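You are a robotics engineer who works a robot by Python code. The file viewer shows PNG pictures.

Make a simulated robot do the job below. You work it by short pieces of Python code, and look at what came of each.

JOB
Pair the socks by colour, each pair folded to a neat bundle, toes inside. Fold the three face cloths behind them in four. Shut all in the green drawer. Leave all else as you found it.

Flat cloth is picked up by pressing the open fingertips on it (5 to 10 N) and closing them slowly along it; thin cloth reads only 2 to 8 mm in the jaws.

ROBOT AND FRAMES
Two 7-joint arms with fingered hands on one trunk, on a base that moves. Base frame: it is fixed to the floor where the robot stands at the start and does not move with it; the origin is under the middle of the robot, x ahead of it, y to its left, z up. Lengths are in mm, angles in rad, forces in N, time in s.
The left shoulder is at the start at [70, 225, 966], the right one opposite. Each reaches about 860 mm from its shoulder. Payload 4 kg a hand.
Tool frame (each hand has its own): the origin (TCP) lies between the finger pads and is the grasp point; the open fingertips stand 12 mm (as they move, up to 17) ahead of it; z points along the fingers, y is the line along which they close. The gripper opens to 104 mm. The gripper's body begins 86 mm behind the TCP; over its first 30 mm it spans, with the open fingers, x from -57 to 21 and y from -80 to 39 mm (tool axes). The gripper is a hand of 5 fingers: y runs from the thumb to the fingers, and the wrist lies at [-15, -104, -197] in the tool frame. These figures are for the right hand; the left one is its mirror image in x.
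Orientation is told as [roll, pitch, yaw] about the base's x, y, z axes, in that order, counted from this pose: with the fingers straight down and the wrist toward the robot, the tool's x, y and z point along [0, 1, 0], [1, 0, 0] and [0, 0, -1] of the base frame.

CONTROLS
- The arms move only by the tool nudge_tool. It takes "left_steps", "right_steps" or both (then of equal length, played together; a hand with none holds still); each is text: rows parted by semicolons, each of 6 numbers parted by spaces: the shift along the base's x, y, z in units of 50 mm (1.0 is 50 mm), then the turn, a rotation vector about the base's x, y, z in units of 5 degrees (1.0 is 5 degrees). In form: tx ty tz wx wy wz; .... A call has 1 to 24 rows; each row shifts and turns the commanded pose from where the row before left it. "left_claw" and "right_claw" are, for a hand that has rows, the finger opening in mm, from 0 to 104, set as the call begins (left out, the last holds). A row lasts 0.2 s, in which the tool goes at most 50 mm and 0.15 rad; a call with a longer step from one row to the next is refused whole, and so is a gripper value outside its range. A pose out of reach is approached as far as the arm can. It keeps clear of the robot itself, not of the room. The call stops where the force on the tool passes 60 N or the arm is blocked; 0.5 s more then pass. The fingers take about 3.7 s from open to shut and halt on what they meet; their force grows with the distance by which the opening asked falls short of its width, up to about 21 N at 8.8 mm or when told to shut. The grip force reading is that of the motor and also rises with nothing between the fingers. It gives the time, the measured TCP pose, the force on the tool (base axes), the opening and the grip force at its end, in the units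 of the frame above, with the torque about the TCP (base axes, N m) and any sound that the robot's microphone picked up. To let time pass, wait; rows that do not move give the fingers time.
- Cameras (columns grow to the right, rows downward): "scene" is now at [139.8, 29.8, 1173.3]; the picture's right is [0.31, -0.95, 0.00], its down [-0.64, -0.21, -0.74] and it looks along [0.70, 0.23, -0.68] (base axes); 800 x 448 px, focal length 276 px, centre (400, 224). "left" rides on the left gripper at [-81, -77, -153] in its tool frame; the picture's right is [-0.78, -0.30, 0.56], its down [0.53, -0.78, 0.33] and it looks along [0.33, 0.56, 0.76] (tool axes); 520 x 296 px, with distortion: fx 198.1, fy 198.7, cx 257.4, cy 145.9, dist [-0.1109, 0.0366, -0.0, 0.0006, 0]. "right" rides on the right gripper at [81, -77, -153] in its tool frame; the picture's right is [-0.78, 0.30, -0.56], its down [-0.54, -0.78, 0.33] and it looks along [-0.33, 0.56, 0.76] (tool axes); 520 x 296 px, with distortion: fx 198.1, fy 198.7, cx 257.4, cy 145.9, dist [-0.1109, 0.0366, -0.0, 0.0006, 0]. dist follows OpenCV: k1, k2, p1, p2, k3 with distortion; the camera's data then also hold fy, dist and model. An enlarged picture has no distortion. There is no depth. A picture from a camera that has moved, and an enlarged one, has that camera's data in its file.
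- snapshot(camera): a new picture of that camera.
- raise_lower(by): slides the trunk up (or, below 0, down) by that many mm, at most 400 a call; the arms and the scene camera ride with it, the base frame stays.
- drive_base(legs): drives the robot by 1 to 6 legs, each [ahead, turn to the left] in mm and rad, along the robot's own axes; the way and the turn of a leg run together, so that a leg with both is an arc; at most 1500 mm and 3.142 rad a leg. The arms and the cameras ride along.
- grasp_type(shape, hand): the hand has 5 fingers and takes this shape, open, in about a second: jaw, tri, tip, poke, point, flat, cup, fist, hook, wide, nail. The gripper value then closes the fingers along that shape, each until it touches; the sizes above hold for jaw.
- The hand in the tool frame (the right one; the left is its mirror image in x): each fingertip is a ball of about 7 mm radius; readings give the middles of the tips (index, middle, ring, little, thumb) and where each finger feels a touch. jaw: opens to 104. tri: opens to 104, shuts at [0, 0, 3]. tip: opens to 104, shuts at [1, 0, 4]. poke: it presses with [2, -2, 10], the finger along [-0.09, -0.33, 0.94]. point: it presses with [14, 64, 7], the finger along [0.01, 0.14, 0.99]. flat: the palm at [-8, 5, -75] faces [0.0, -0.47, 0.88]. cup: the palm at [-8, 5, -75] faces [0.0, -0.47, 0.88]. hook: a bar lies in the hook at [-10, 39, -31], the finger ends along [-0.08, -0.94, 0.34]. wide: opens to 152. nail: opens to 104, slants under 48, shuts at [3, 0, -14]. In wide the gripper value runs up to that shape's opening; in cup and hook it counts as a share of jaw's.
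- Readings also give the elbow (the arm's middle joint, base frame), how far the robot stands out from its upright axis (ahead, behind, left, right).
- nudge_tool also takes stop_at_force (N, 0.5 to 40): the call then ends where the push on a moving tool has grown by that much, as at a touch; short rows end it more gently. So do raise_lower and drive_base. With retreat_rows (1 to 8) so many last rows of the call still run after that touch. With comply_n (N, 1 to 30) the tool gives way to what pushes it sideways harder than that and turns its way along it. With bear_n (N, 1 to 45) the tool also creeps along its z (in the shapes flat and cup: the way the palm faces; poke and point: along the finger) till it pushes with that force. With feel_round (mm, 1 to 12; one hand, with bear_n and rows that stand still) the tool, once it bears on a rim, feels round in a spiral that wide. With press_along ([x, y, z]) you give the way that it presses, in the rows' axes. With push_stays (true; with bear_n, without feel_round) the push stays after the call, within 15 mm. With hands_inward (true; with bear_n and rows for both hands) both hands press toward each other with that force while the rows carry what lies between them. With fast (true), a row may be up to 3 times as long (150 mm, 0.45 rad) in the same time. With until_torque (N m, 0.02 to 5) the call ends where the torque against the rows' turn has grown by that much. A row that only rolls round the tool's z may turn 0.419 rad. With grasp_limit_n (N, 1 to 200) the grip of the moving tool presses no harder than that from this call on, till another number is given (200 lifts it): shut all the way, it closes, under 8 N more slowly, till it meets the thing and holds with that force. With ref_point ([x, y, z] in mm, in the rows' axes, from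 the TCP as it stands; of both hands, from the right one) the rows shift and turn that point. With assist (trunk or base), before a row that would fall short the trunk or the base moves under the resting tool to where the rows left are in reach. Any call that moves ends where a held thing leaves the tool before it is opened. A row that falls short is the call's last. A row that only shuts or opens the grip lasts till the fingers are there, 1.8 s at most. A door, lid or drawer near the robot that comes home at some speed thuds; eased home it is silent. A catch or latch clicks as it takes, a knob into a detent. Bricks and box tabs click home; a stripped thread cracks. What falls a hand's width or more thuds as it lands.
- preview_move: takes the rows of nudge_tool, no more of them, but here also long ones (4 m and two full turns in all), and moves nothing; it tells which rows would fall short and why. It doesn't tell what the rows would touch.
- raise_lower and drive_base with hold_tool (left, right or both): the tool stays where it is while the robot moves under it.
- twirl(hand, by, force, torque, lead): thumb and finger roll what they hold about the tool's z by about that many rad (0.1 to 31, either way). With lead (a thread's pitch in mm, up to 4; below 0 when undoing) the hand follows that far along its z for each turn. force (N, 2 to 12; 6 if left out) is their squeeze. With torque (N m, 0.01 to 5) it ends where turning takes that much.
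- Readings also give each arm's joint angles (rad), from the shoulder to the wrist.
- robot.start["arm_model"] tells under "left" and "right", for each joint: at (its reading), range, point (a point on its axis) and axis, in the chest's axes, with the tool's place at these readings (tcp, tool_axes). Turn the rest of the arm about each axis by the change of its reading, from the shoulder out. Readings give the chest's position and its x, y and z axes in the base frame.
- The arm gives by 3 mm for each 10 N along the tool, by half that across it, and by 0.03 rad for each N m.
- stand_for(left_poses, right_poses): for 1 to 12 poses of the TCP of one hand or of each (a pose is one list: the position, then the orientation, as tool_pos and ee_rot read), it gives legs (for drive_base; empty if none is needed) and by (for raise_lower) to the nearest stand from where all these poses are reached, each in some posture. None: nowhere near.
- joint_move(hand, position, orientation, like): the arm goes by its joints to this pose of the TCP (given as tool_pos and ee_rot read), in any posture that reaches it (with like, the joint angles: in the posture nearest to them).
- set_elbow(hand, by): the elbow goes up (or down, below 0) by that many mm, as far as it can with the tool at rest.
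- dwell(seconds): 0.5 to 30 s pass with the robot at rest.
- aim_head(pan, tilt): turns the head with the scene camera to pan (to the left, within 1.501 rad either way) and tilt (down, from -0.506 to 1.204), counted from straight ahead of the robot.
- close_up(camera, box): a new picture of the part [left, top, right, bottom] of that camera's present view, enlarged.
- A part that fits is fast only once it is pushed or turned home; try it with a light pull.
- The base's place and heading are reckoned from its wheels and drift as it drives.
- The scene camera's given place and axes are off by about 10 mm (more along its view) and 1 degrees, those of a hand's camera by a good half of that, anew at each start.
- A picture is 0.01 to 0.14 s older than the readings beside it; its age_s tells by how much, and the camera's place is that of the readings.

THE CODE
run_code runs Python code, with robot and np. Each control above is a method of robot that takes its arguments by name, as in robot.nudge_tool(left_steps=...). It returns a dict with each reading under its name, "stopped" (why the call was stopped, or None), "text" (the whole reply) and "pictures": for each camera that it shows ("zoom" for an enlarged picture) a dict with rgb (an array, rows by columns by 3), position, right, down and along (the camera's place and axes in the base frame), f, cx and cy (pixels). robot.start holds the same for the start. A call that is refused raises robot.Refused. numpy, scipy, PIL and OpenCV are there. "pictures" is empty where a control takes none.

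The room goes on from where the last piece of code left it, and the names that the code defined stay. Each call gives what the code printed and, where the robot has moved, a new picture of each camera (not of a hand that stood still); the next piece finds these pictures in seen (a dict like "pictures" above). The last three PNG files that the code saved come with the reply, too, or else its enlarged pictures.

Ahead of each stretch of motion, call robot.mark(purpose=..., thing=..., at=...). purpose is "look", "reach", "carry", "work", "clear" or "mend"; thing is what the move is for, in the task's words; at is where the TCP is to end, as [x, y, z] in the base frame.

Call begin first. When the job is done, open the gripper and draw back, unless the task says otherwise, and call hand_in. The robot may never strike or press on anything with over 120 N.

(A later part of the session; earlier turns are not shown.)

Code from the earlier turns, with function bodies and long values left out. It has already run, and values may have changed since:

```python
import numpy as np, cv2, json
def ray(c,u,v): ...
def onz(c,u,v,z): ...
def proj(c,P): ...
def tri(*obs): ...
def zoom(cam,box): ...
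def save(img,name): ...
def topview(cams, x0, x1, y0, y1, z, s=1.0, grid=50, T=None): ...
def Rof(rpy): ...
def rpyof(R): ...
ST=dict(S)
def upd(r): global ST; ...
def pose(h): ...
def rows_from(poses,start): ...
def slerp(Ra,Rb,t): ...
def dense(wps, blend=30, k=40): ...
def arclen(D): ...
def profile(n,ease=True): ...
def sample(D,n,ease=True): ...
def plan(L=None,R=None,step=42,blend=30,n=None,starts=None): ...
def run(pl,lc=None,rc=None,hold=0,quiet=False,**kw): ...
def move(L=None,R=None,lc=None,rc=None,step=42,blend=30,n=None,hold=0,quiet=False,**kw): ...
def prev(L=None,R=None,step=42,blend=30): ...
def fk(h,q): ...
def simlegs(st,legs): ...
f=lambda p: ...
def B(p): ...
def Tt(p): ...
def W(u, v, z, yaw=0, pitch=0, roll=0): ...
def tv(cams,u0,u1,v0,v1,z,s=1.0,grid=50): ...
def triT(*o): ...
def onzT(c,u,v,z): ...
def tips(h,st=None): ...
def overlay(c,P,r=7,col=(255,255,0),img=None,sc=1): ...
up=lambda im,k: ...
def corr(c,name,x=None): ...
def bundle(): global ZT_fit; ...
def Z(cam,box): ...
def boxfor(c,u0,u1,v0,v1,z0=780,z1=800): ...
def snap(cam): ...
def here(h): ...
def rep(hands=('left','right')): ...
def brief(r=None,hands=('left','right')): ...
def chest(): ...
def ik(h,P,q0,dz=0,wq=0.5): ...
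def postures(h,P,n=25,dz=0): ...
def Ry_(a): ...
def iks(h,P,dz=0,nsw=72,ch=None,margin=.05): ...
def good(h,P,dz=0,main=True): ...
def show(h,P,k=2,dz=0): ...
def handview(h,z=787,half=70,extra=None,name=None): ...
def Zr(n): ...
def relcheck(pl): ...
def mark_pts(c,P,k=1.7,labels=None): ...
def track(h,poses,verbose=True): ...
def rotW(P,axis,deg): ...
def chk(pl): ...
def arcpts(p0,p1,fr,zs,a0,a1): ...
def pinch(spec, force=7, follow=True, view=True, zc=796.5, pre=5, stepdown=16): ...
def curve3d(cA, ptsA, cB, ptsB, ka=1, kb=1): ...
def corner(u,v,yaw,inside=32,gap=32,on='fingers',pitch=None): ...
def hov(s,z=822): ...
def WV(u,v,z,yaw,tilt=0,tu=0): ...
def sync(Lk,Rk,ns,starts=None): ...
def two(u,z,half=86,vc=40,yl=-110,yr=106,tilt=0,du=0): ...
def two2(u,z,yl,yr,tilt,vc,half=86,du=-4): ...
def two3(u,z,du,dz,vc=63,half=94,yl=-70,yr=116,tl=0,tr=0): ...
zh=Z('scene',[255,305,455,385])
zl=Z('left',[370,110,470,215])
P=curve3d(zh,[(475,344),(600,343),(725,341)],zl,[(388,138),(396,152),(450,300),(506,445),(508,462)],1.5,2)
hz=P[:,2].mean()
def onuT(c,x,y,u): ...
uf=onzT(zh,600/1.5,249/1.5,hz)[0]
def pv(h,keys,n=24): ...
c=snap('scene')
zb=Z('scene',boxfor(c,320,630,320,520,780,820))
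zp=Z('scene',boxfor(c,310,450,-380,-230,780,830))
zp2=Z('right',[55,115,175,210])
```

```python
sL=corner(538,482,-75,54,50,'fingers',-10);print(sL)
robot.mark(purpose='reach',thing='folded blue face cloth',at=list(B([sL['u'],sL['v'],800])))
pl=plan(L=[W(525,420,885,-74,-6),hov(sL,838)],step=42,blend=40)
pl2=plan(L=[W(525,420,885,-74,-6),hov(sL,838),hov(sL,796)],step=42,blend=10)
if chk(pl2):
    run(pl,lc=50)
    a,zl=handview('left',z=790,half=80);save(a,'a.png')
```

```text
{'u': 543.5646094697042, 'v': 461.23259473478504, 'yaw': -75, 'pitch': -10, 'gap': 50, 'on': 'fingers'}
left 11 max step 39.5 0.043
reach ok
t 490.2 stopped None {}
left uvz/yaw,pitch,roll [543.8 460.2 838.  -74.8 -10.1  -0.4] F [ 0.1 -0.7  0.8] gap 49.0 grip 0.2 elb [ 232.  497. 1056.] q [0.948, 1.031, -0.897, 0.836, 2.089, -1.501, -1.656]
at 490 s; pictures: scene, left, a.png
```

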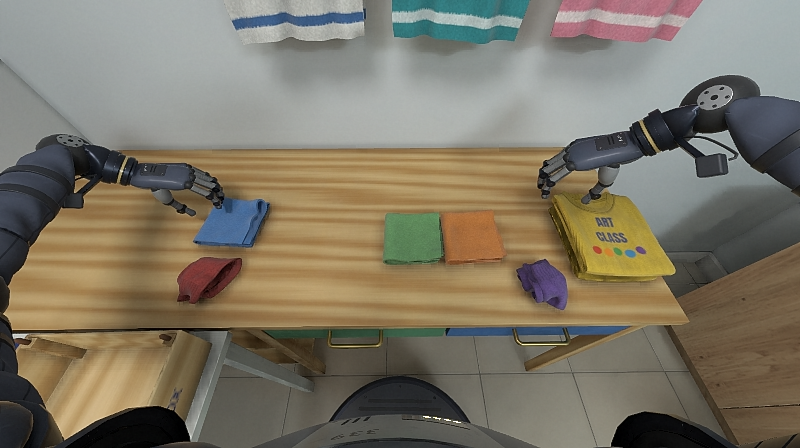

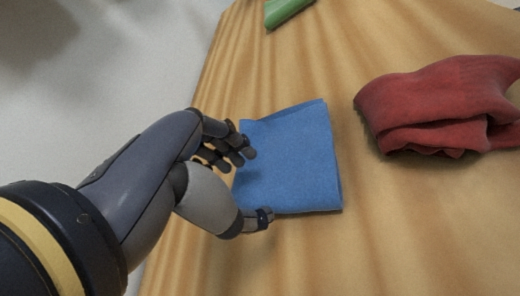

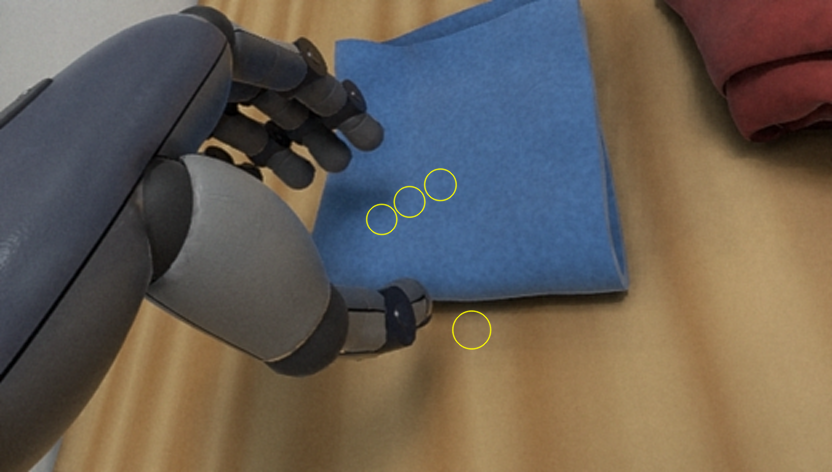

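```python
sL=corner(536,482,-81,54,50,'fingers',-10);print(sL)
pl2=plan(L=[hov(sL,796)],step=16)
if chk(pl2):
    pinch({'left':sL},force=7,zc=801,pre=4)
```

```text
{'u': 539.363340998365, 'v': 460.76470067720453, 'yaw': -81, 'pitch': -10, 'gap': 50, 'on': 'fingers'}
left 4 max step 15.4 0.039
reach ok
t 492.7 stopped None {'left_touch': [None, None, None, None, [-4.1, -37.4, 12.3]]}
left uvz/yaw,pitch,roll [539.6 460.4 797.9 -80.7 -10.4   0.2] F [-1.8  0.6  5.3] gap 50.0 grip 0.0 elb [ 255.  477. 1040.] q [0.949, 0.927, -0.904, 0.648, 2.046, -1.573, -1.848]
t 495.2 stopped None {}
left uvz/yaw,pitch,roll [543.2 436.6 800.2 -80.8 -10.5   0.5] F [-0.4 -1.9  7.1] gap 8.7 grip 21.1 elb [ 246.  481. 1036.] q [0.908, 0.948, -0.887, 0.777, 2.056, -1.515, -1.773]
left [[-5.0, 10.6, 3.4], [10.0, 8.9, 4.1], [28.3, 5.9, 0.2], [42.5, 6.0, -11.9], [1.2, -12.9, 2.0]] idx-thumb 24.3 mid-thumb 23.6
at 495 s; pictures: scene, left, a.png
```

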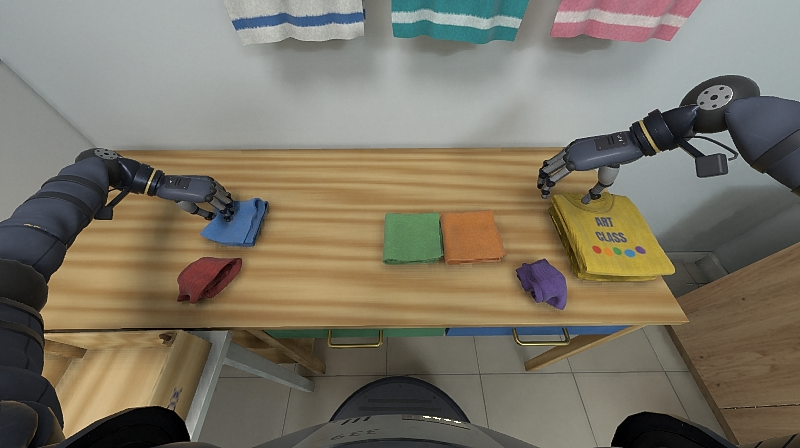

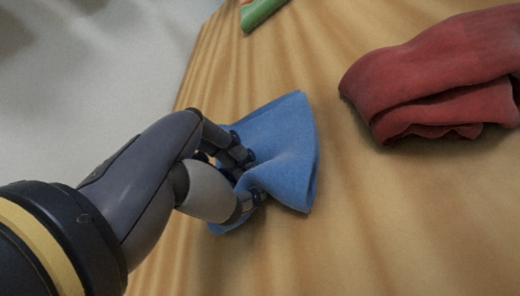

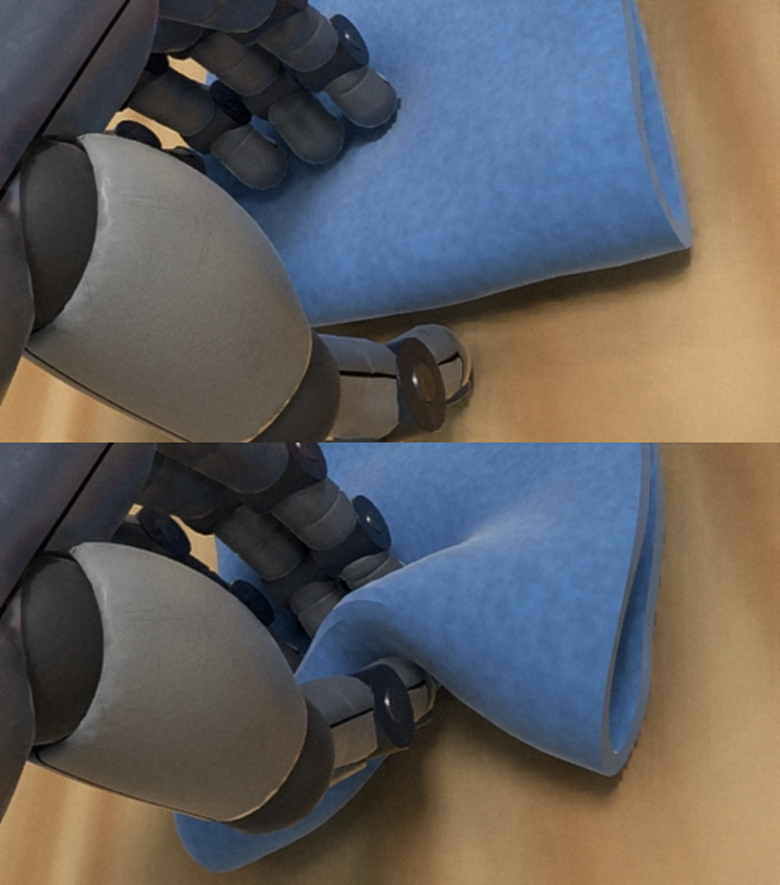

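```python
robot.mark(purpose='carry',thing='folded blue face cloth',at=list(B([520,230,925])))
pl=plan(L=[W(544,420,860,-81,-10),W(540,380,920,-83,-10),W(520,230,925,-90,-10)],step=32,blend=40)
if chk(pl):
    run(pl,hold=2)
    c=snap('scene');z=Z('scene',boxfor(c,430,610,130,310,790,950));save(up(z['rgb'],1.4),'a.png')
    zl=Z('left',[190,110,390,270]);save(up(zl['rgb'],2),'b.png');zr=Z('right',[200,0,330,70]);save(up(zr['rgb'],2),'c.png')
```

```text
left 10 max step 32.0 0.026
reach ok
t 497.8 stopped None {}
left uvz/yaw,pitch,roll [519.9 230.5 921.2 -90.3  -9.7  -0.4] F [-0.2  1.4  0.5] gap 2.5 grip 20.7 elb [ 253.  484. 1056.] q [1.009, 0.967, -0.918, 1.536, 1.99, -1.368, -1.138]
at 498 s; pictures: scene, left, a.png, b.png, c.png
```

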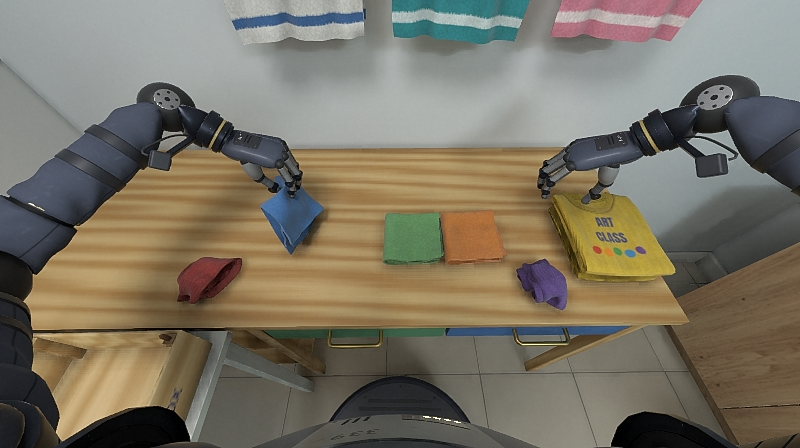

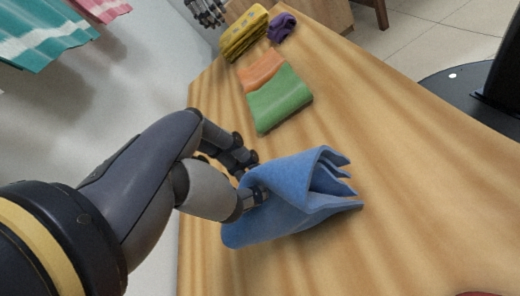

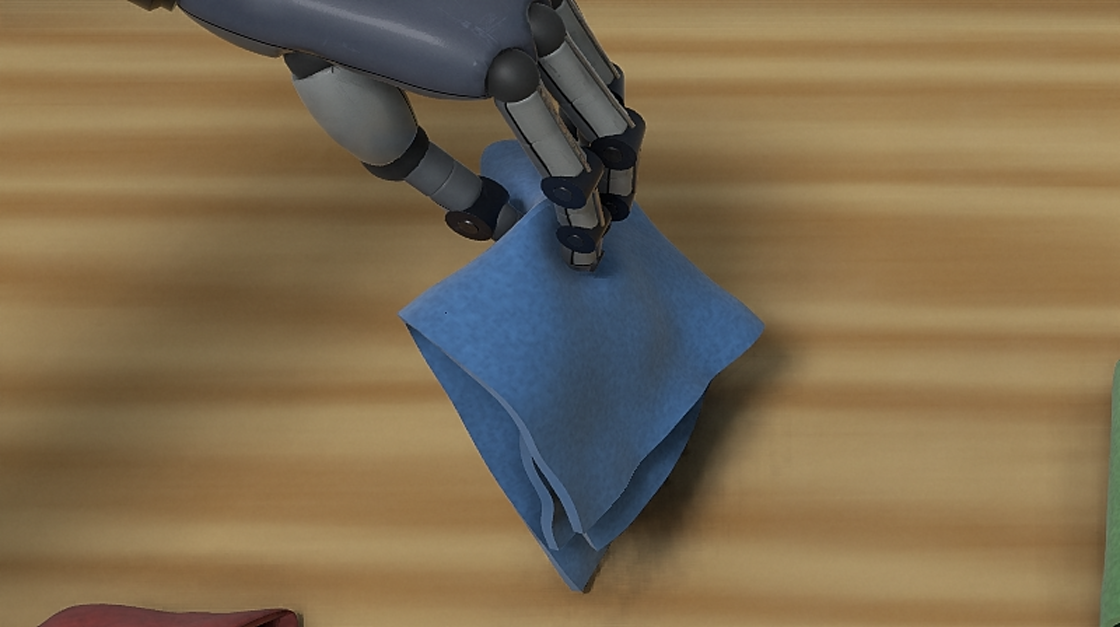

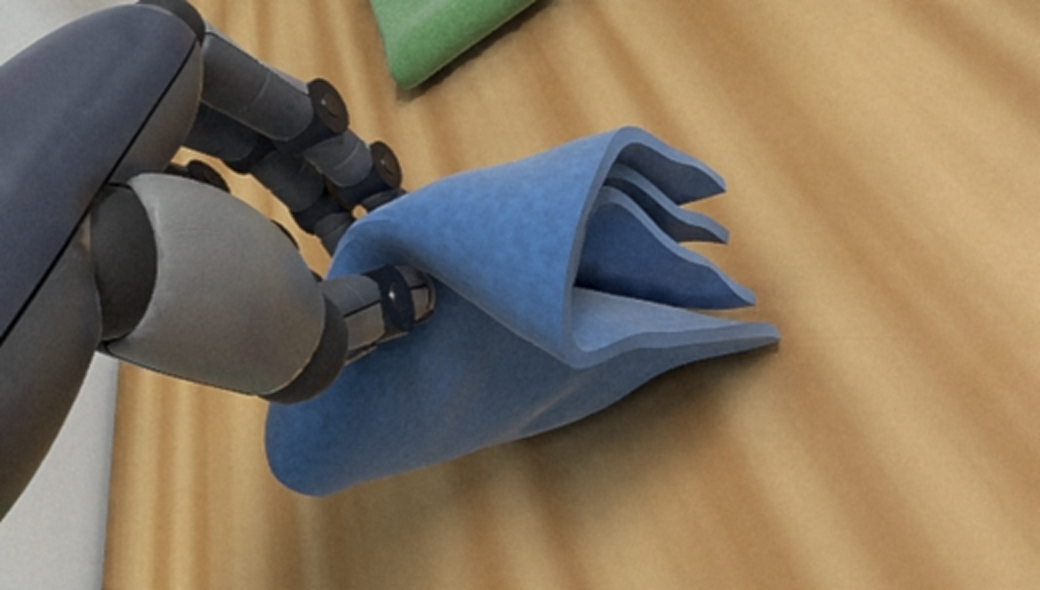

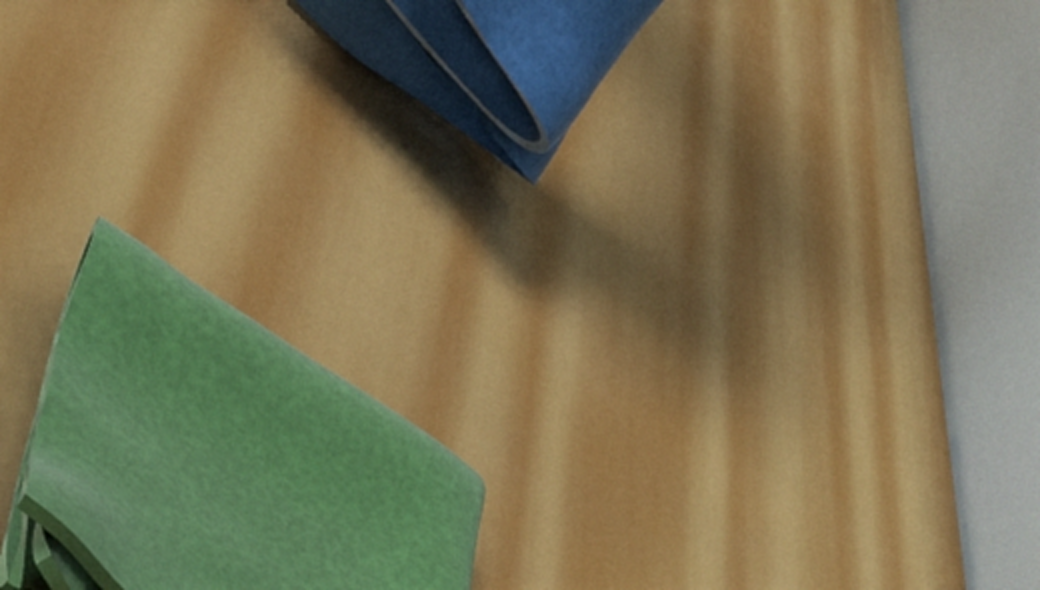

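```python
robot.mark(purpose='carry',thing='folded blue face cloth',at=list(B([410,240,960])))
move(L=[W(530,240,960,-90,-10)],n=3,quiet=True)
robot.mark(purpose='reach',thing='green drawer',at=list(B([272,85,667])))
r=upd(robot.drive_base(legs=[[-120,0]]));brief(r);print(r['robot x, y, heading'],Tt(chest()[0]))
c=snap('scene');zh=Z('scene',boxfor(c,250,320,-130,330,590,790));save(up(zh['rgb'],1.5),'a.png')
```

```text
t 501.2 stopped None {}
left uvz/yaw,pitch,roll [409.2 241.3 960.6 -90.   -9.8   0.1] F [ 0.  -1.9 -0.9] gap 2.5 grip 20.9 elb [ 140.  484. 1069.] q [1.08, 0.96, -0.887, 1.499, 2.004, -1.442, -1.105]
right uvz/yaw,pitch,roll [ 368.9 -328.3  940.4   75.1   -0.1   -0.2] F [ 0.1 -0.7  0.4] gap 58.7 grip 0.0 elb [  62. -534. 1134.] q [1.384, 1.255, -1.384, 1.669, 2.051, -1.204, -1.016]
[219.1, 181.8, 0.128] [-120.77267291    1.12315581 1152.6       ]
at 502 s; pictures: scene, right, left, a.png
```

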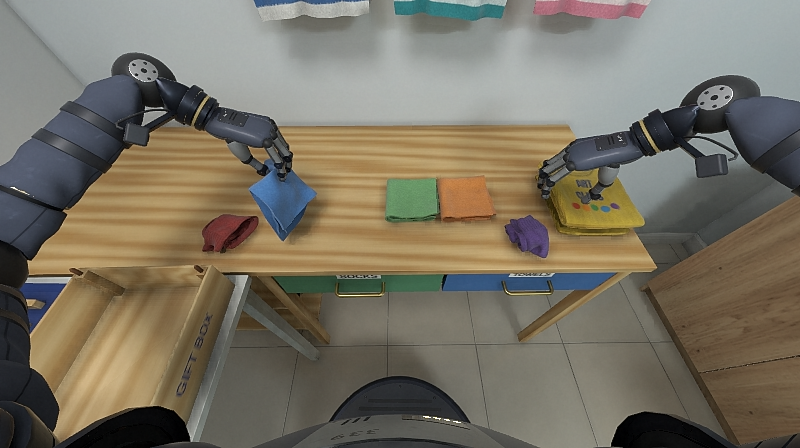

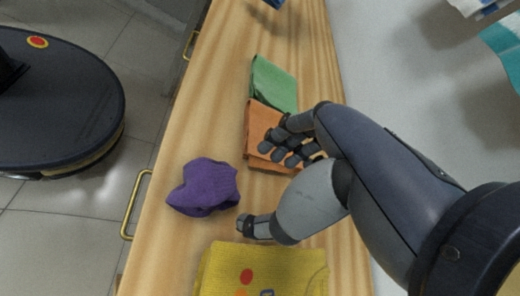

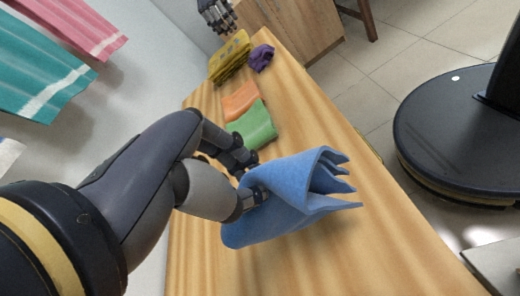

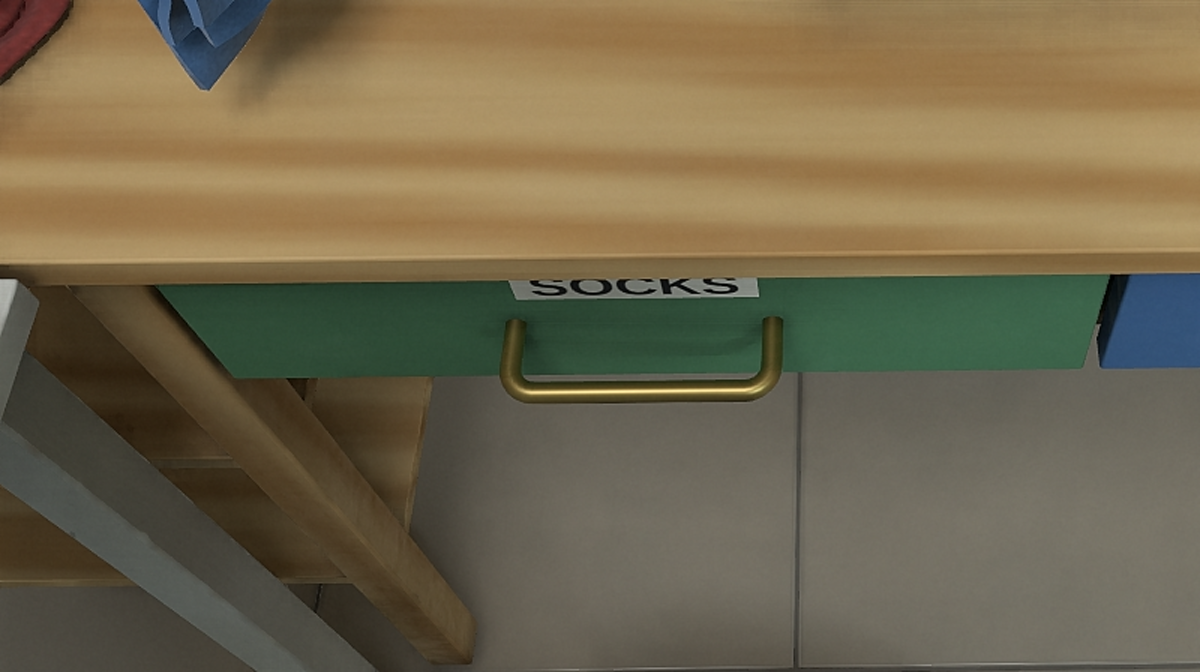

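```python
for n,p in dict(postL=(516,322),postR=(773,319),barL=(530,392),barM=(640,391),barR=(750,389)).items(): print(n,onzT(zh,p[0]/1.5,p[1]/1.5,667))
print('edge',onzT(zh,640/1.5,252/1.5,781.5),onzT(zh,100/1.5,259/1.5,781.5),onzT(zh,1150/1.5,249/1.5,781.5))
print('front bottom',onuT(zh,235/1.5,378/1.5,307),onuT(zh,1083/1.5,368/1.5,307))
zr=Z('right',[160,15,225,75]);save(up(zr['rgb'],1.6),'a.png')
zb=Z('scene',[20,250,270,430]);save(up(zb['rgb'],1.5),'b.png')
```

```text
postL [308.4 162.9 667. ]
postR [309.2  41.7 667. ]
barL [274.  152.2 667. ]
barM [274.2 101.7 667. ]
barR [274.8  51.3 667. ]
edge [287.7  89.5 781.5] [285.9 306.6 781.5] [ 287.8 -116.8  781.5]
front bottom [307.  315.7 603.8] [ 307.  -111.5  610.3]
at 504 s; pictures: a.png, b.png
```

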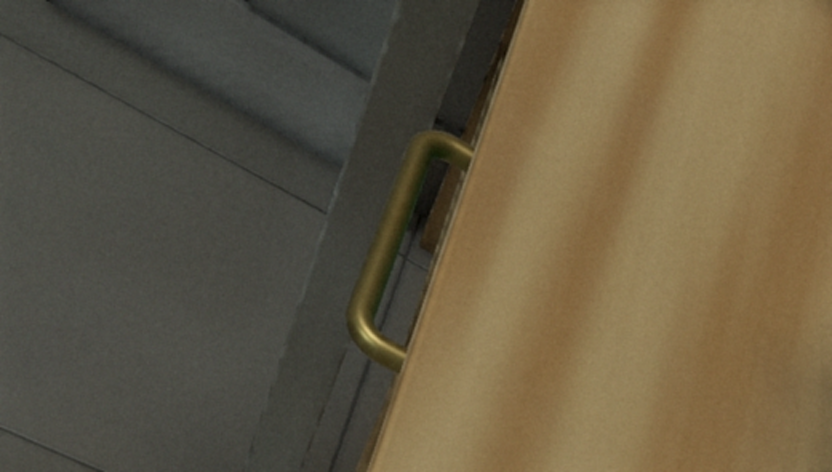

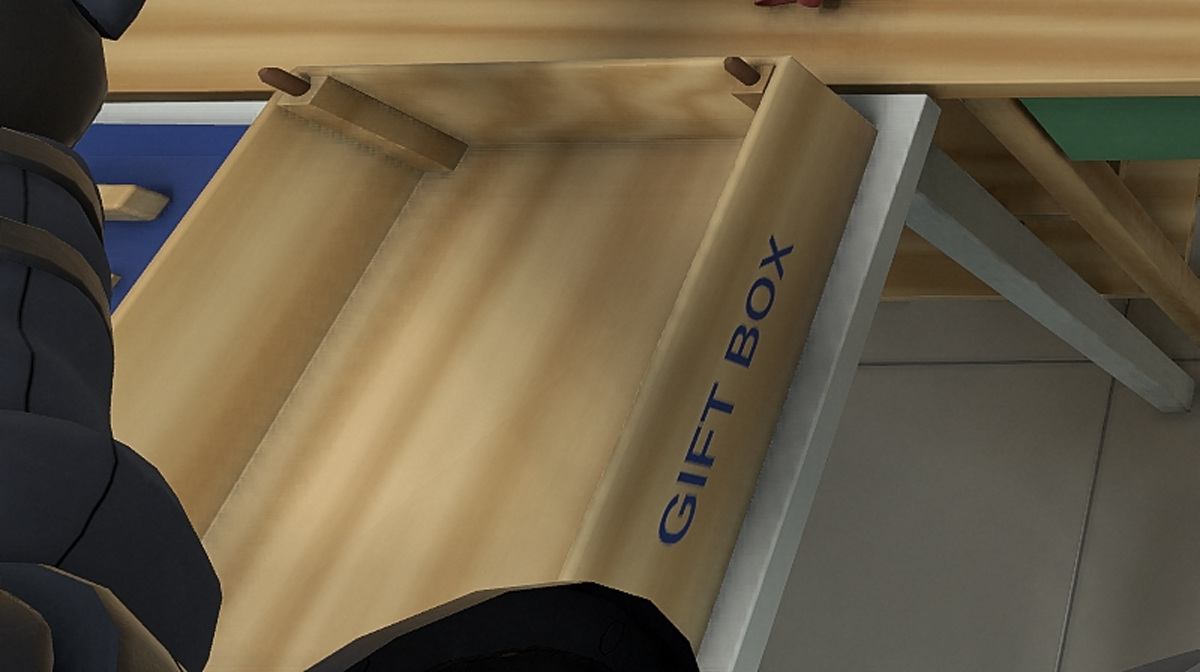

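```python
o,d=ray(zb,791/1.5,57/1.5);cam=Tt(o);old=cam+[120.8,-1.2,0];print(cam)
def isect(old,p_old,o,d):
    a=np.array(p_old)-old;a/=np.linalg.norm(a);o2=Tt(o);b=Tt(o+d)-o2;b/=np.linalg.norm(b)
    t=np.linalg.lstsq(np.c_[a,-b],o2-old,rcond=None)[0];return (old+a*t[0]).round(),(o2+b*t[1]).round()
print('box corner',isect(old,[255.8,361.8,870],o,d))
print('peg',isect(old,[238.6,366.5,900],*ray(zb,731/1.5,64/1.5)))
print('side table',isect(old,[288.1,361.8,740],*ray(zb,926/1.5,95/1.5)))
for yaw,pit,v in [(0,-35,95),(10,-35,95),(15,-30,90),(10,-45,95)]:
    keys=[W(300,-120,880,40,-20),W(225,v,730,yaw,pit),W(276,v,665,yaw,pit),W(-10,v,665,yaw,pit)]
    print(yaw,pit,v,pv('right',keys))
```

```text
[   8.4773034     1.97883671 1346.57934593]
box corner (array([254., 358., 875.]), array([254., 357., 875.]))
peg (array([239., 369., 898.]), array([239., 368., 897.]))
side table (array([277., 337., 781.]), array([277., 337., 781.]))
0 -35 95 [ 36.  95. 665.] right hand would fall short: row 22, 23, 24 (row 22: the arm would meet the robot's body; short by 25.0 mm and 0.0 rad; no clear posture reaches the last pose from here; it does with the base -100.0 mm ahead and 0.0 to the left; i
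10 -35 95 [ 36.  95. 665.] right hand would fall short: row 22, 23, 24 (row 22: the arm would meet the robot's body; short by 19.0 mm and 0.0 rad; no clear posture reaches the last pose from here; it does with the base -100.0 mm ahead and 0.0 to the left; i
15 -30 90 [ 36.  90. 665.] right hand would fall short: row 22, 23, 24 (row 22: the arm would meet the robot's body; short by 5.0 mm and 0.0 rad; no clear posture reaches the last pose from here; it does with the base -100.0 mm ahead and 0.0 to the left; it
10 -45 95 [ 36.  95. 665.] right hand would fall short: row 22, 23, 24 (row 22: the arm would meet the robot's body; short by 33.0 mm and 0.0 rad; no clear posture reaches the last pose from here; it does with the base -100.0 mm ahead and 0.0 to the left; w
at 504 s; pictures: scene
```

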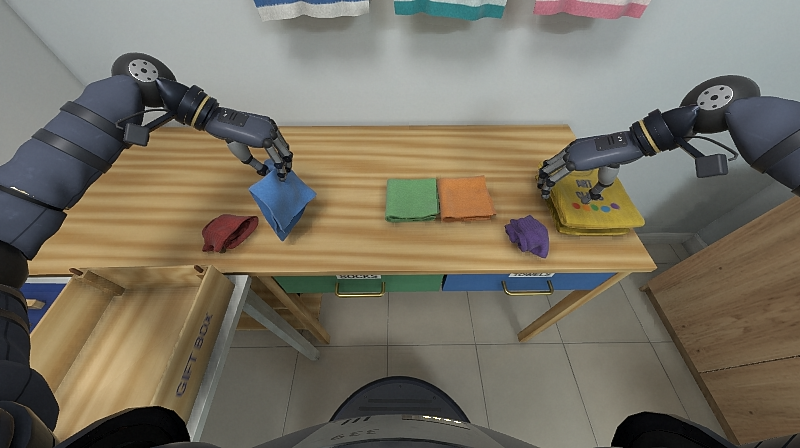

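```python
robot.mark(purpose='reach',thing='green drawer handle',at=list(B([276,100,664])))
G=W(276,100,664.5,8,-42)
def back(P,d): return (P[0]-P[1][:,2]*d,P[1])
pl=plan(R=[W(285,-170,895,45,-18),W(212,60,765,12,-40),back(G,38)],step=42,blend=45)
if chk(pl):
    run(pl,rc=26)
    zr=Z('right',[150,90,370,260]);im=up(zr['rgb'],2)
    bar=B([[274,v,667] for v in (50,75,100,125,150)]);save(overlay(zr,bar,r=2,col=(0,255,255),img=im,sc=2),'a.png');print(Tt(tips('right')).round(1))
    c=snap('scene');zh=Z('scene',boxfor(c,200,320,20,190,640,700));save(up(zh['rgb'],1.3),'b.png')
```

```text
right 15 max step 40.4 0.122
reach ok
t 507.1 stopped None {}
right uvz/yaw,pitch,roll [251.9  96.6 692.5   7.9 -42.   -0.2] F [-1.9 -1.7  0.8] gap 23.9 grip 0.0 elb [  -4. -248.  827.] q [0.143, 0.127, -1.45, 1.555, -1.25, -1.265, 1.637]
[[268.5 105.5 702.4]
 [271.8  88.2 703.9]
 [271.5  71.8 706.7]
 [265.9  54.9 717.1]
 [238.4  94.9 676.2]]
at 508 s; pictures: scene, right, a.png, b.png
```

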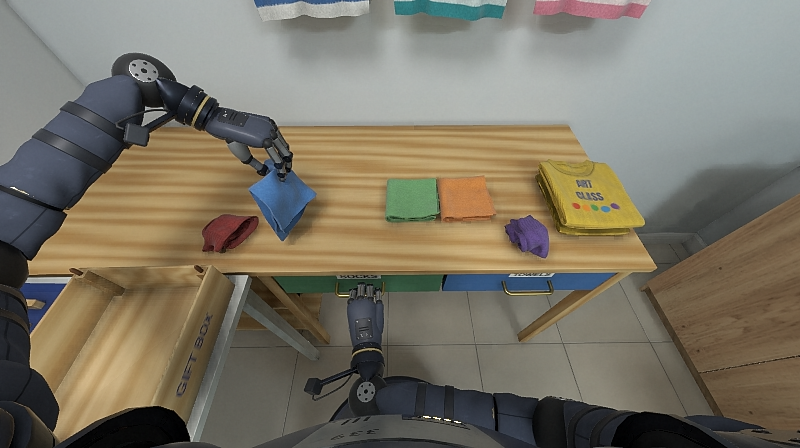

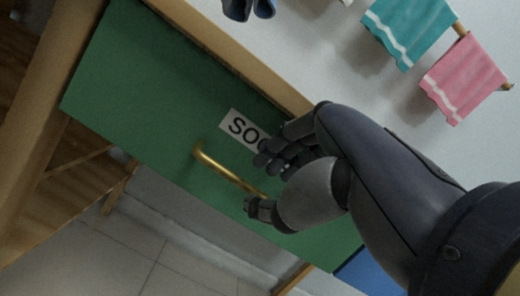

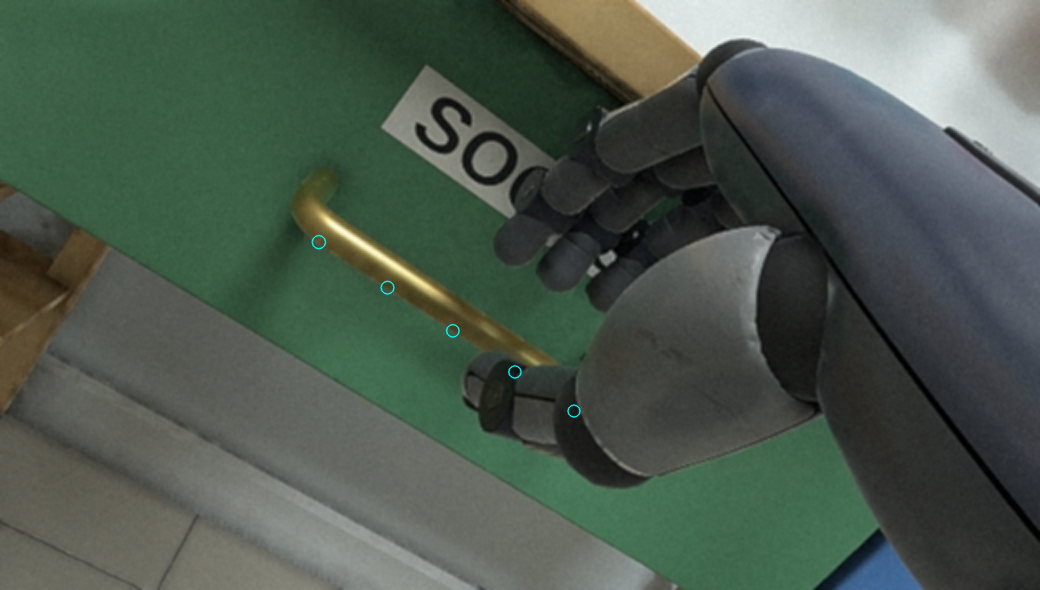

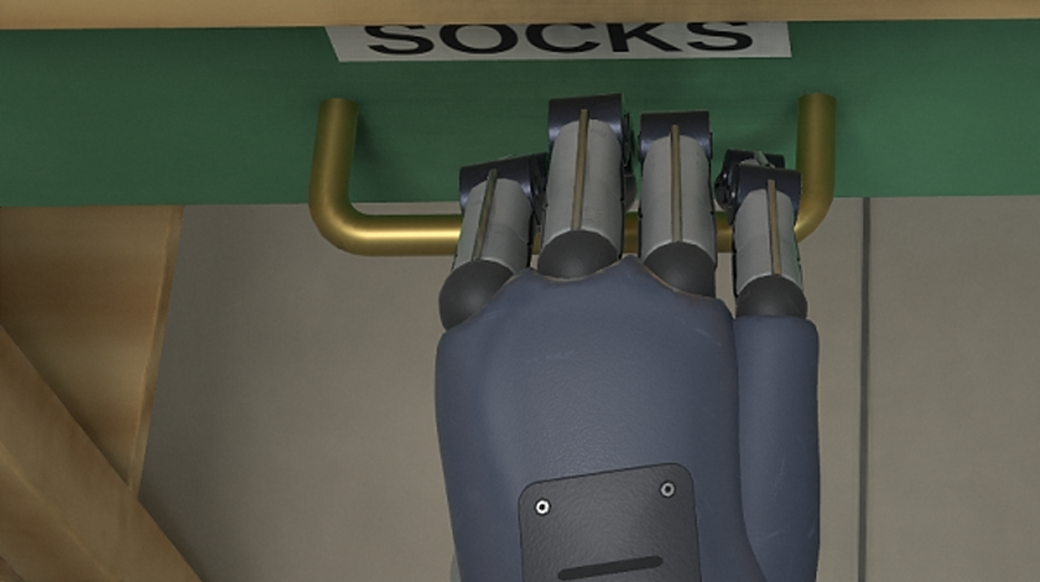

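```python
P=curve3d(zh,[(370,235),(410,235),(450,235)],zr,[(312,212),(330,232),(400,274),(470,318),(540,362)],1.3,2)
print(triT((zh,339/1.3,101/1.3),(zr,320/2,180/2)))
for y in (50,100): 
    print(onuT(zr,400/2,274/2,272),onuT(zr,520/2,349/2,272))
```

```text
[271.8 149.5 672.7] [0.0, 0.0] at 0.97
[271.5 139.6 673.3] [0.0, 0.0] at 1.4
[271.1 129.6 674. ] [0.1, 0.1] at 1.82
(array([307.5, 161.6, 671.2]), [0.1, 0.1])
[272.  124.9 673.8] [272.   79.6 675.4]
[272.  124.9 673.8] [272.   79.6 675.4]
at 508 s; pictures: none, as the robot has not moved
```

```python
G=W(274,103,671,8,-42)
robot.mark(purpose='reach',thing='green drawer handle',at=list(G[0]))
r=move(R=[back(G,22),G],n=4,blend=8,stop_at_force=10)
r=upd(robot.nudge_tool(right_steps=Zr(6),right_claw=0));brief(r,['right']);print(Tt(tips('right')).round(1))
robot.mark(purpose='work',thing='green drawer',at=list(B([52,103,671])))
r=move(R=[W(244,103,671,8,-41)],n=4,stop_at_force=25)
zr=Z('right',[150,90,370,260]);save(up(zr['rgb'],2),'a.png')
```

```text
t 509.4 stopped None {}
right uvz/yaw,pitch,roll [273.7 102.8 670.4   8.1 -42.    0.1] F [-2.  -1.   1.7] gap 23.9 grip 0.1 elb [   8. -235.  828.] q [0.176, 0.091, -1.433, 1.433, -1.248, -1.21, 1.716]
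t 511.7 stopped None {'right_touch': [[7.0, 6.2, -0.7], [-9.5, 3.0, -1.1], [-27.1, 3.5, -3.0], [-41.6, 2.5, -10.1], [0.8, -2.9, -2.3]]}
right uvz/yaw,pitch,roll [275.4 102.1 667.7   8.4 -41.8  -0.4] F [ 2.5 -0.6  1.3] gap 1.7 grip 20.6 elb [   9. -236.  828.] q [0.178, 0.089, -1.433, 1.426, -1.244, -1.208, 1.714]
[[283.5 110.9 670.8]
 [283.9  92.  668.8]
 [283.9  74.7 672.1]
 [277.3  59.5 680.8]
 [271.9 102.6 662.9]]
t 513.5 stopped None {'right_touch': [[6.8, 4.9, 0.1], [-11.1, 3.3, -1.4], [-26.6, 2.4, -2.6], [-43.0, 0.7, -10.3], [0.3, -3.9, -2.8]]}
right uvz/yaw,pitch,roll [245.1 102.1 668.7   8.1 -41.1   0.1] F [ 2.7 -2.4 -6.5] gap 0.9 grip 20.7 elb [  -9. -240.  825.] q [0.126, 0.103, -1.454, 1.473, -1.274, -1.243, 1.7]
at 513 s; pictures: scene, right, a.png
```

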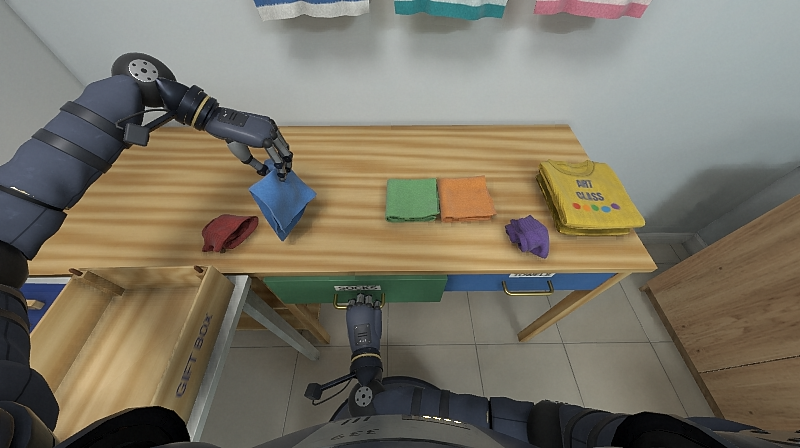

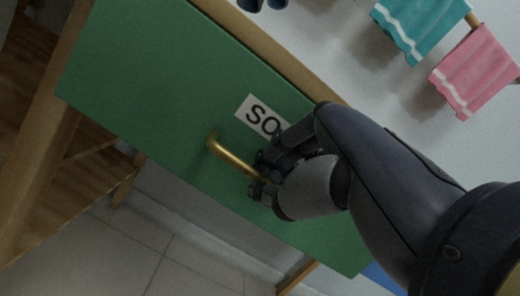

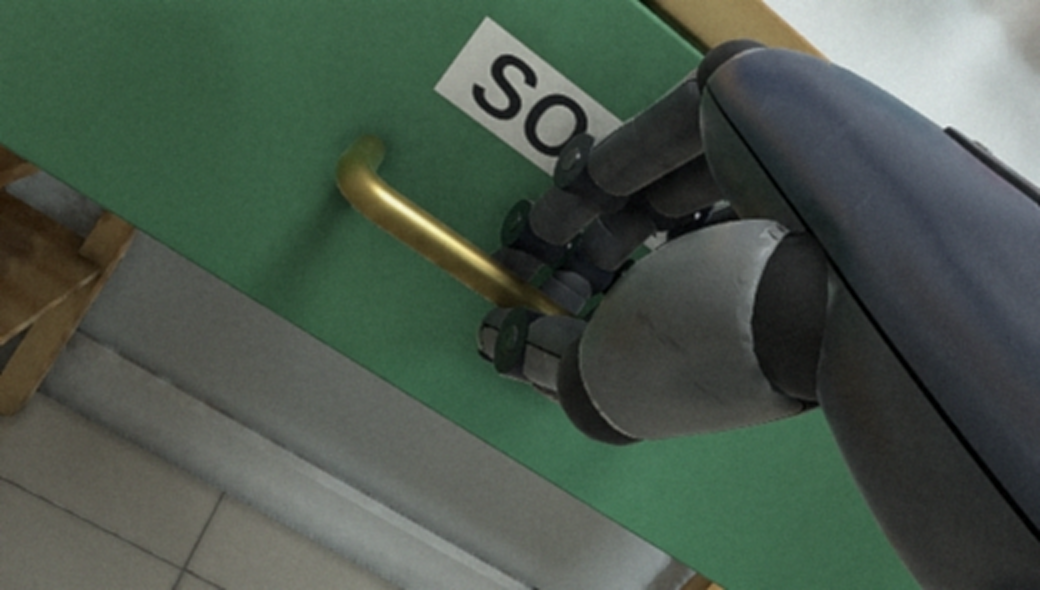

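```python
for ue,pit in [(40,-28),(50,-28),(58,-30)]:
    pl=plan(R=[W(ue,102,668,8.5,pit)],step=20)
    if chk(pl): break
print(ue,pit)
r=run(pl)
c=snap('scene');zd=Z('scene',boxfor(c,40,300,-130,330,600,790));save(up(zd['rgb'],1.5),'a.png')
```

```text
right 12 max step 19.1 0.021
["right hand would fall short: row 12 (row 12: the arm would meet the robot's body; short by 7.0 mm and 0.0 rad; no clear posture reaches the last pose from here; it does with the base -100.0 mm ahead and 0.0 to the left; it does with the tool turned by [-0.07, 0.244, 0.0] rad about the base axes; with assist the robot looks for a place from which the rows are in reach)"]
right 12 max step 18.1 0.021
reach ok
50 -28
t 516.2 stopped None {'right_touch': [[8.1, 5.6, -1.1], [-10.7, 3.7, -1.1], [-26.7, 1.8, -2.9], [-42.2, 0.2, -9.8], [-0.2, -3.8, -1.7]]}
right uvz/yaw,pitch,roll [ 49.5 100.9 668.    8.1 -28.3   0.2] F [ 3.9 -4.2 -5.1] gap 0.9 grip 21.0 elb [-112. -249.  828.] q [-0.176, 0.134, -1.628, 1.642, -1.328, -1.468, 1.585]
at 517 s; pictures: scene, right, a.png
```

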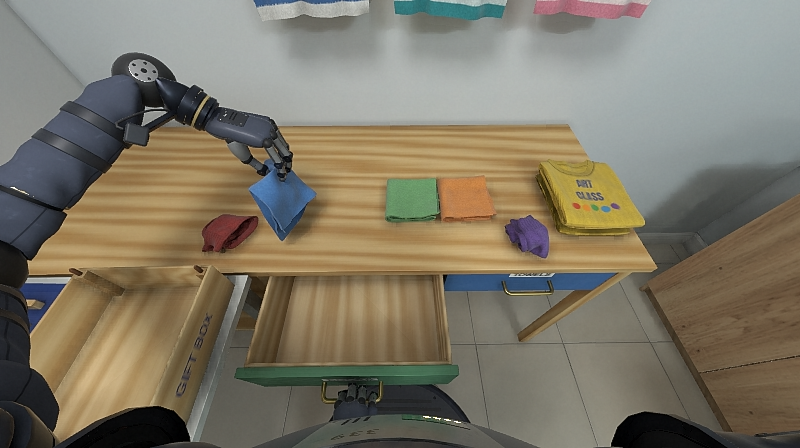

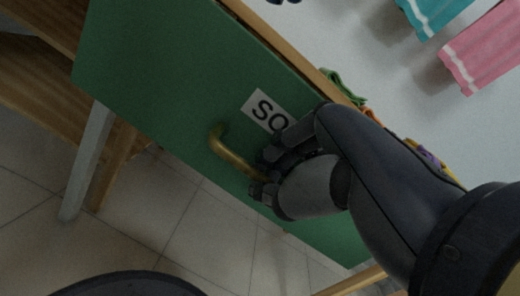

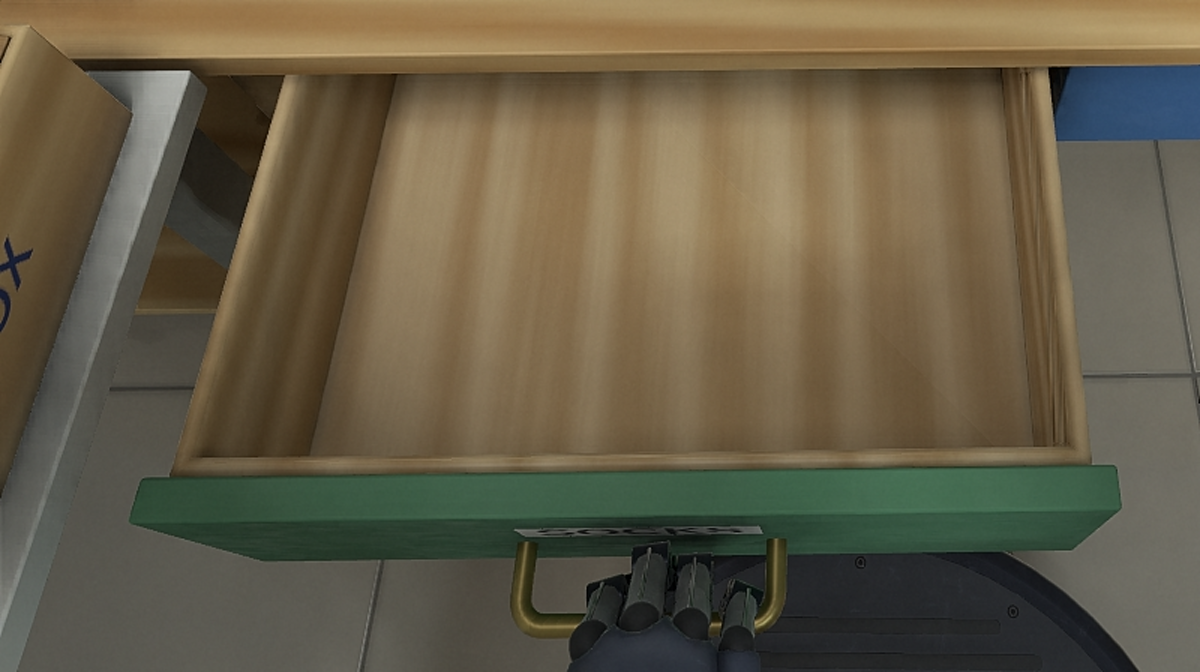

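```python
k=1.5
print('panel top',onuT(zd,1119/k,510/k,82.5),onuT(zd,131/k,521/k,82.5),'bottom',onuT(zd,1070/k,549/k,82.5),onuT(zd,262/k,560/k,82.5))
for zz in (745,735,725): print(zz,'wall top inner',onzT(zd,192/k,455/k,zz),onzT(zd,1068/k,446/k,zz),'outer',onzT(zd,174/k,470/k,zz),onzT(zd,1090/k,460/k,zz))
for zz in (610,620,630): print(zz,'floor',onzT(zd,312/k,455/k,zz),onzT(zd,1034/k,445/k,zz),onzT(zd,397/k,78/k,zz),onzT(zd,1002/k,72/k,zz))
print('table underside',onuT(zd,640/k,70/k,287.5))
zl=Z('left',[330,130,520,296]);save(up(zl['rgb'],2),'a.png')
```

```text
panel top [  82.5 -112.   751.3] [ 82.5 319.2 740.8] bottom [  82.5 -111.7  604. ] [ 82.5 324.8 582.2]
745 wall top inner [107.8 298.7 745. ] [108.8 -93.6 745. ] outer [101.8 304.8 745. ] [ 103.1 -102.8  745. ]
735 wall top inner [109.5 303.6 735. ] [110.5 -95.2 735. ] outer [103.4 309.8 735. ] [ 104.7 -104.5  735. ]
725 wall top inner [111.1 308.6 725. ] [112.2 -96.8 725. ] outer [104.9 314.9 725. ] [ 106.2 -106.3  725. ]
610 floor [129.5 299.7 610. ] [131.8 -96.4 610. ] [353.1 301.3 610. ] [355.  -95.6 610. ]
620 floor [127.9 295.6 620. ] [130.1 -95.  620. ] [348.4 297.3 620. ] [350.3 -94.2 620. ]
630 floor [126.2 291.6 630. ] [128.5 -93.7 630. ] [343.8 293.2 630. ] [345.6 -92.9 630. ]
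table underside [287.5 114.4 758.6]
at 517 s; pictures: a.png
```

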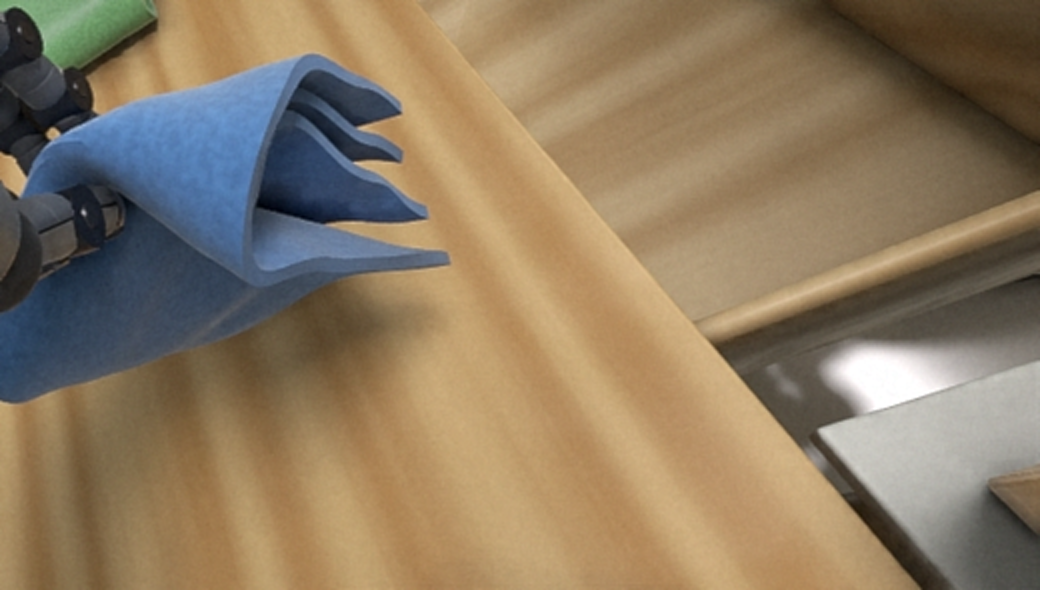

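```python
print('floor',onuT(zl,860/2,22/2,110),onuT(zl,1030/2,135/2,110))
robot.mark(purpose='clear',thing='green drawer handle',at=list(B([365,-305,900])))
keys=[W(46,98,712,8,-22),W(44,20,735,25,-18),W(70,-170,770,45,-15),W(200,-280,870,72,-8),W(365,-305,900,98,0)]
pl=plan(R=keys,step=42,blend=30,starts={'right':W(47,101,668,8.5,-26)})
if chk({'right':[W(47,101,668,8.5,-26)]+list(pl['right'])}):
    move(R=[W(47,101,668,8.5,-26)],n=2,hold=3,rc=28,quiet=True)
    run(pl)
    c=snap('scene');z=Z('scene',boxfor(c,330,490,150,320,820,970));save(up(z['rgb'],1.4),'a.png')
    zl=Z('left',[190,110,390,270]);save(up(zl['rgb'],2),'b.png');zr=Z('right',[150,100,330,260]);save(up(zr['rgb'],2),'c.png')
```

```text
floor [110.  179.1 630.3] [110.  256.3 631. ]
right 19 max step 41.1 0.125
['right hand would fall short: row 8, 9, 10, 11, 12, 13, 14, 15, 16 (row 8: joint 4 at its end (1 is at the shoulder); short by 30.0 mm and 0.052 rad; another posture of the arm reaches the last pose; with assist the robot looks for a place from which the rows are in reach)']
at 517 s; pictures: scene
```

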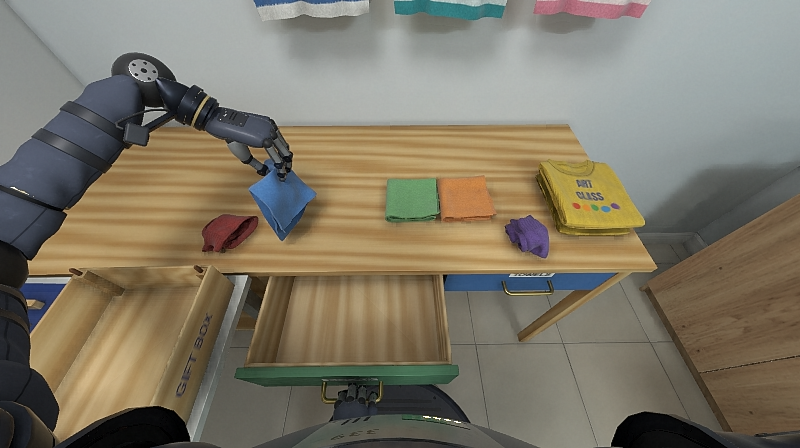

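```python
S0=W(47,101,668,8.5,-26)
opts=[[W(46,100,715,8,-26),W(46,96,775,10,-32),W(170,50,800,25,-28),W(290,-110,865,60,-14),W(365,-305,900,98,0)],
      [W(46,98,712,8,-22),W(44,20,715,20,-26),W(60,-150,725,40,-28),W(200,-260,800,70,-18),W(260,-290,880,85,-8),W(365,-305,900,98,0)]]
for keys in opts:
    pl=plan(R=keys,step=42,blend=25,starts={'right':S0})
    ok=chk({'right':[S0]+list(pl['right'])})
    if ok: break
if ok:
    move(R=[S0],n=2,hold=3,rc=28,quiet=True)
    run(pl)
    c=snap('scene');z=Z('scene',boxfor(c,330,490,150,320,820,970));save(up(z['rgb'],1.4),'a.png')
    zl=Z('left',[190,110,390,270]);save(up(zl['rgb'],2),'b.png');zr=Z('right',[150,100,330,260]);save(up(zr['rgb'],2),'c.png')
```

```text
right 19 max step 40.7 0.123
["right hand would fall short: row 8, 9, 10, 11, 12, 13, 14, 15, 16, 17, 18, 19 (row 8: the arm would meet the robot's body; short by 36.0 mm and 0.105 rad; another posture of the arm reaches the last pose; with assist the robot looks for a place from which the rows are in reach)"]
right 19 max step 40.9 0.123
['right hand would fall short: row 12, 15, 16, 17, 18, 19 (row 12: joint 7 at its end (1 is at the shoulder); short by 27.0 mm and 0.07 rad; another posture of the arm reaches the last pose; with assist the robot looks for a place from which the rows are in reach)']
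at 517 s; pictures: scene
```

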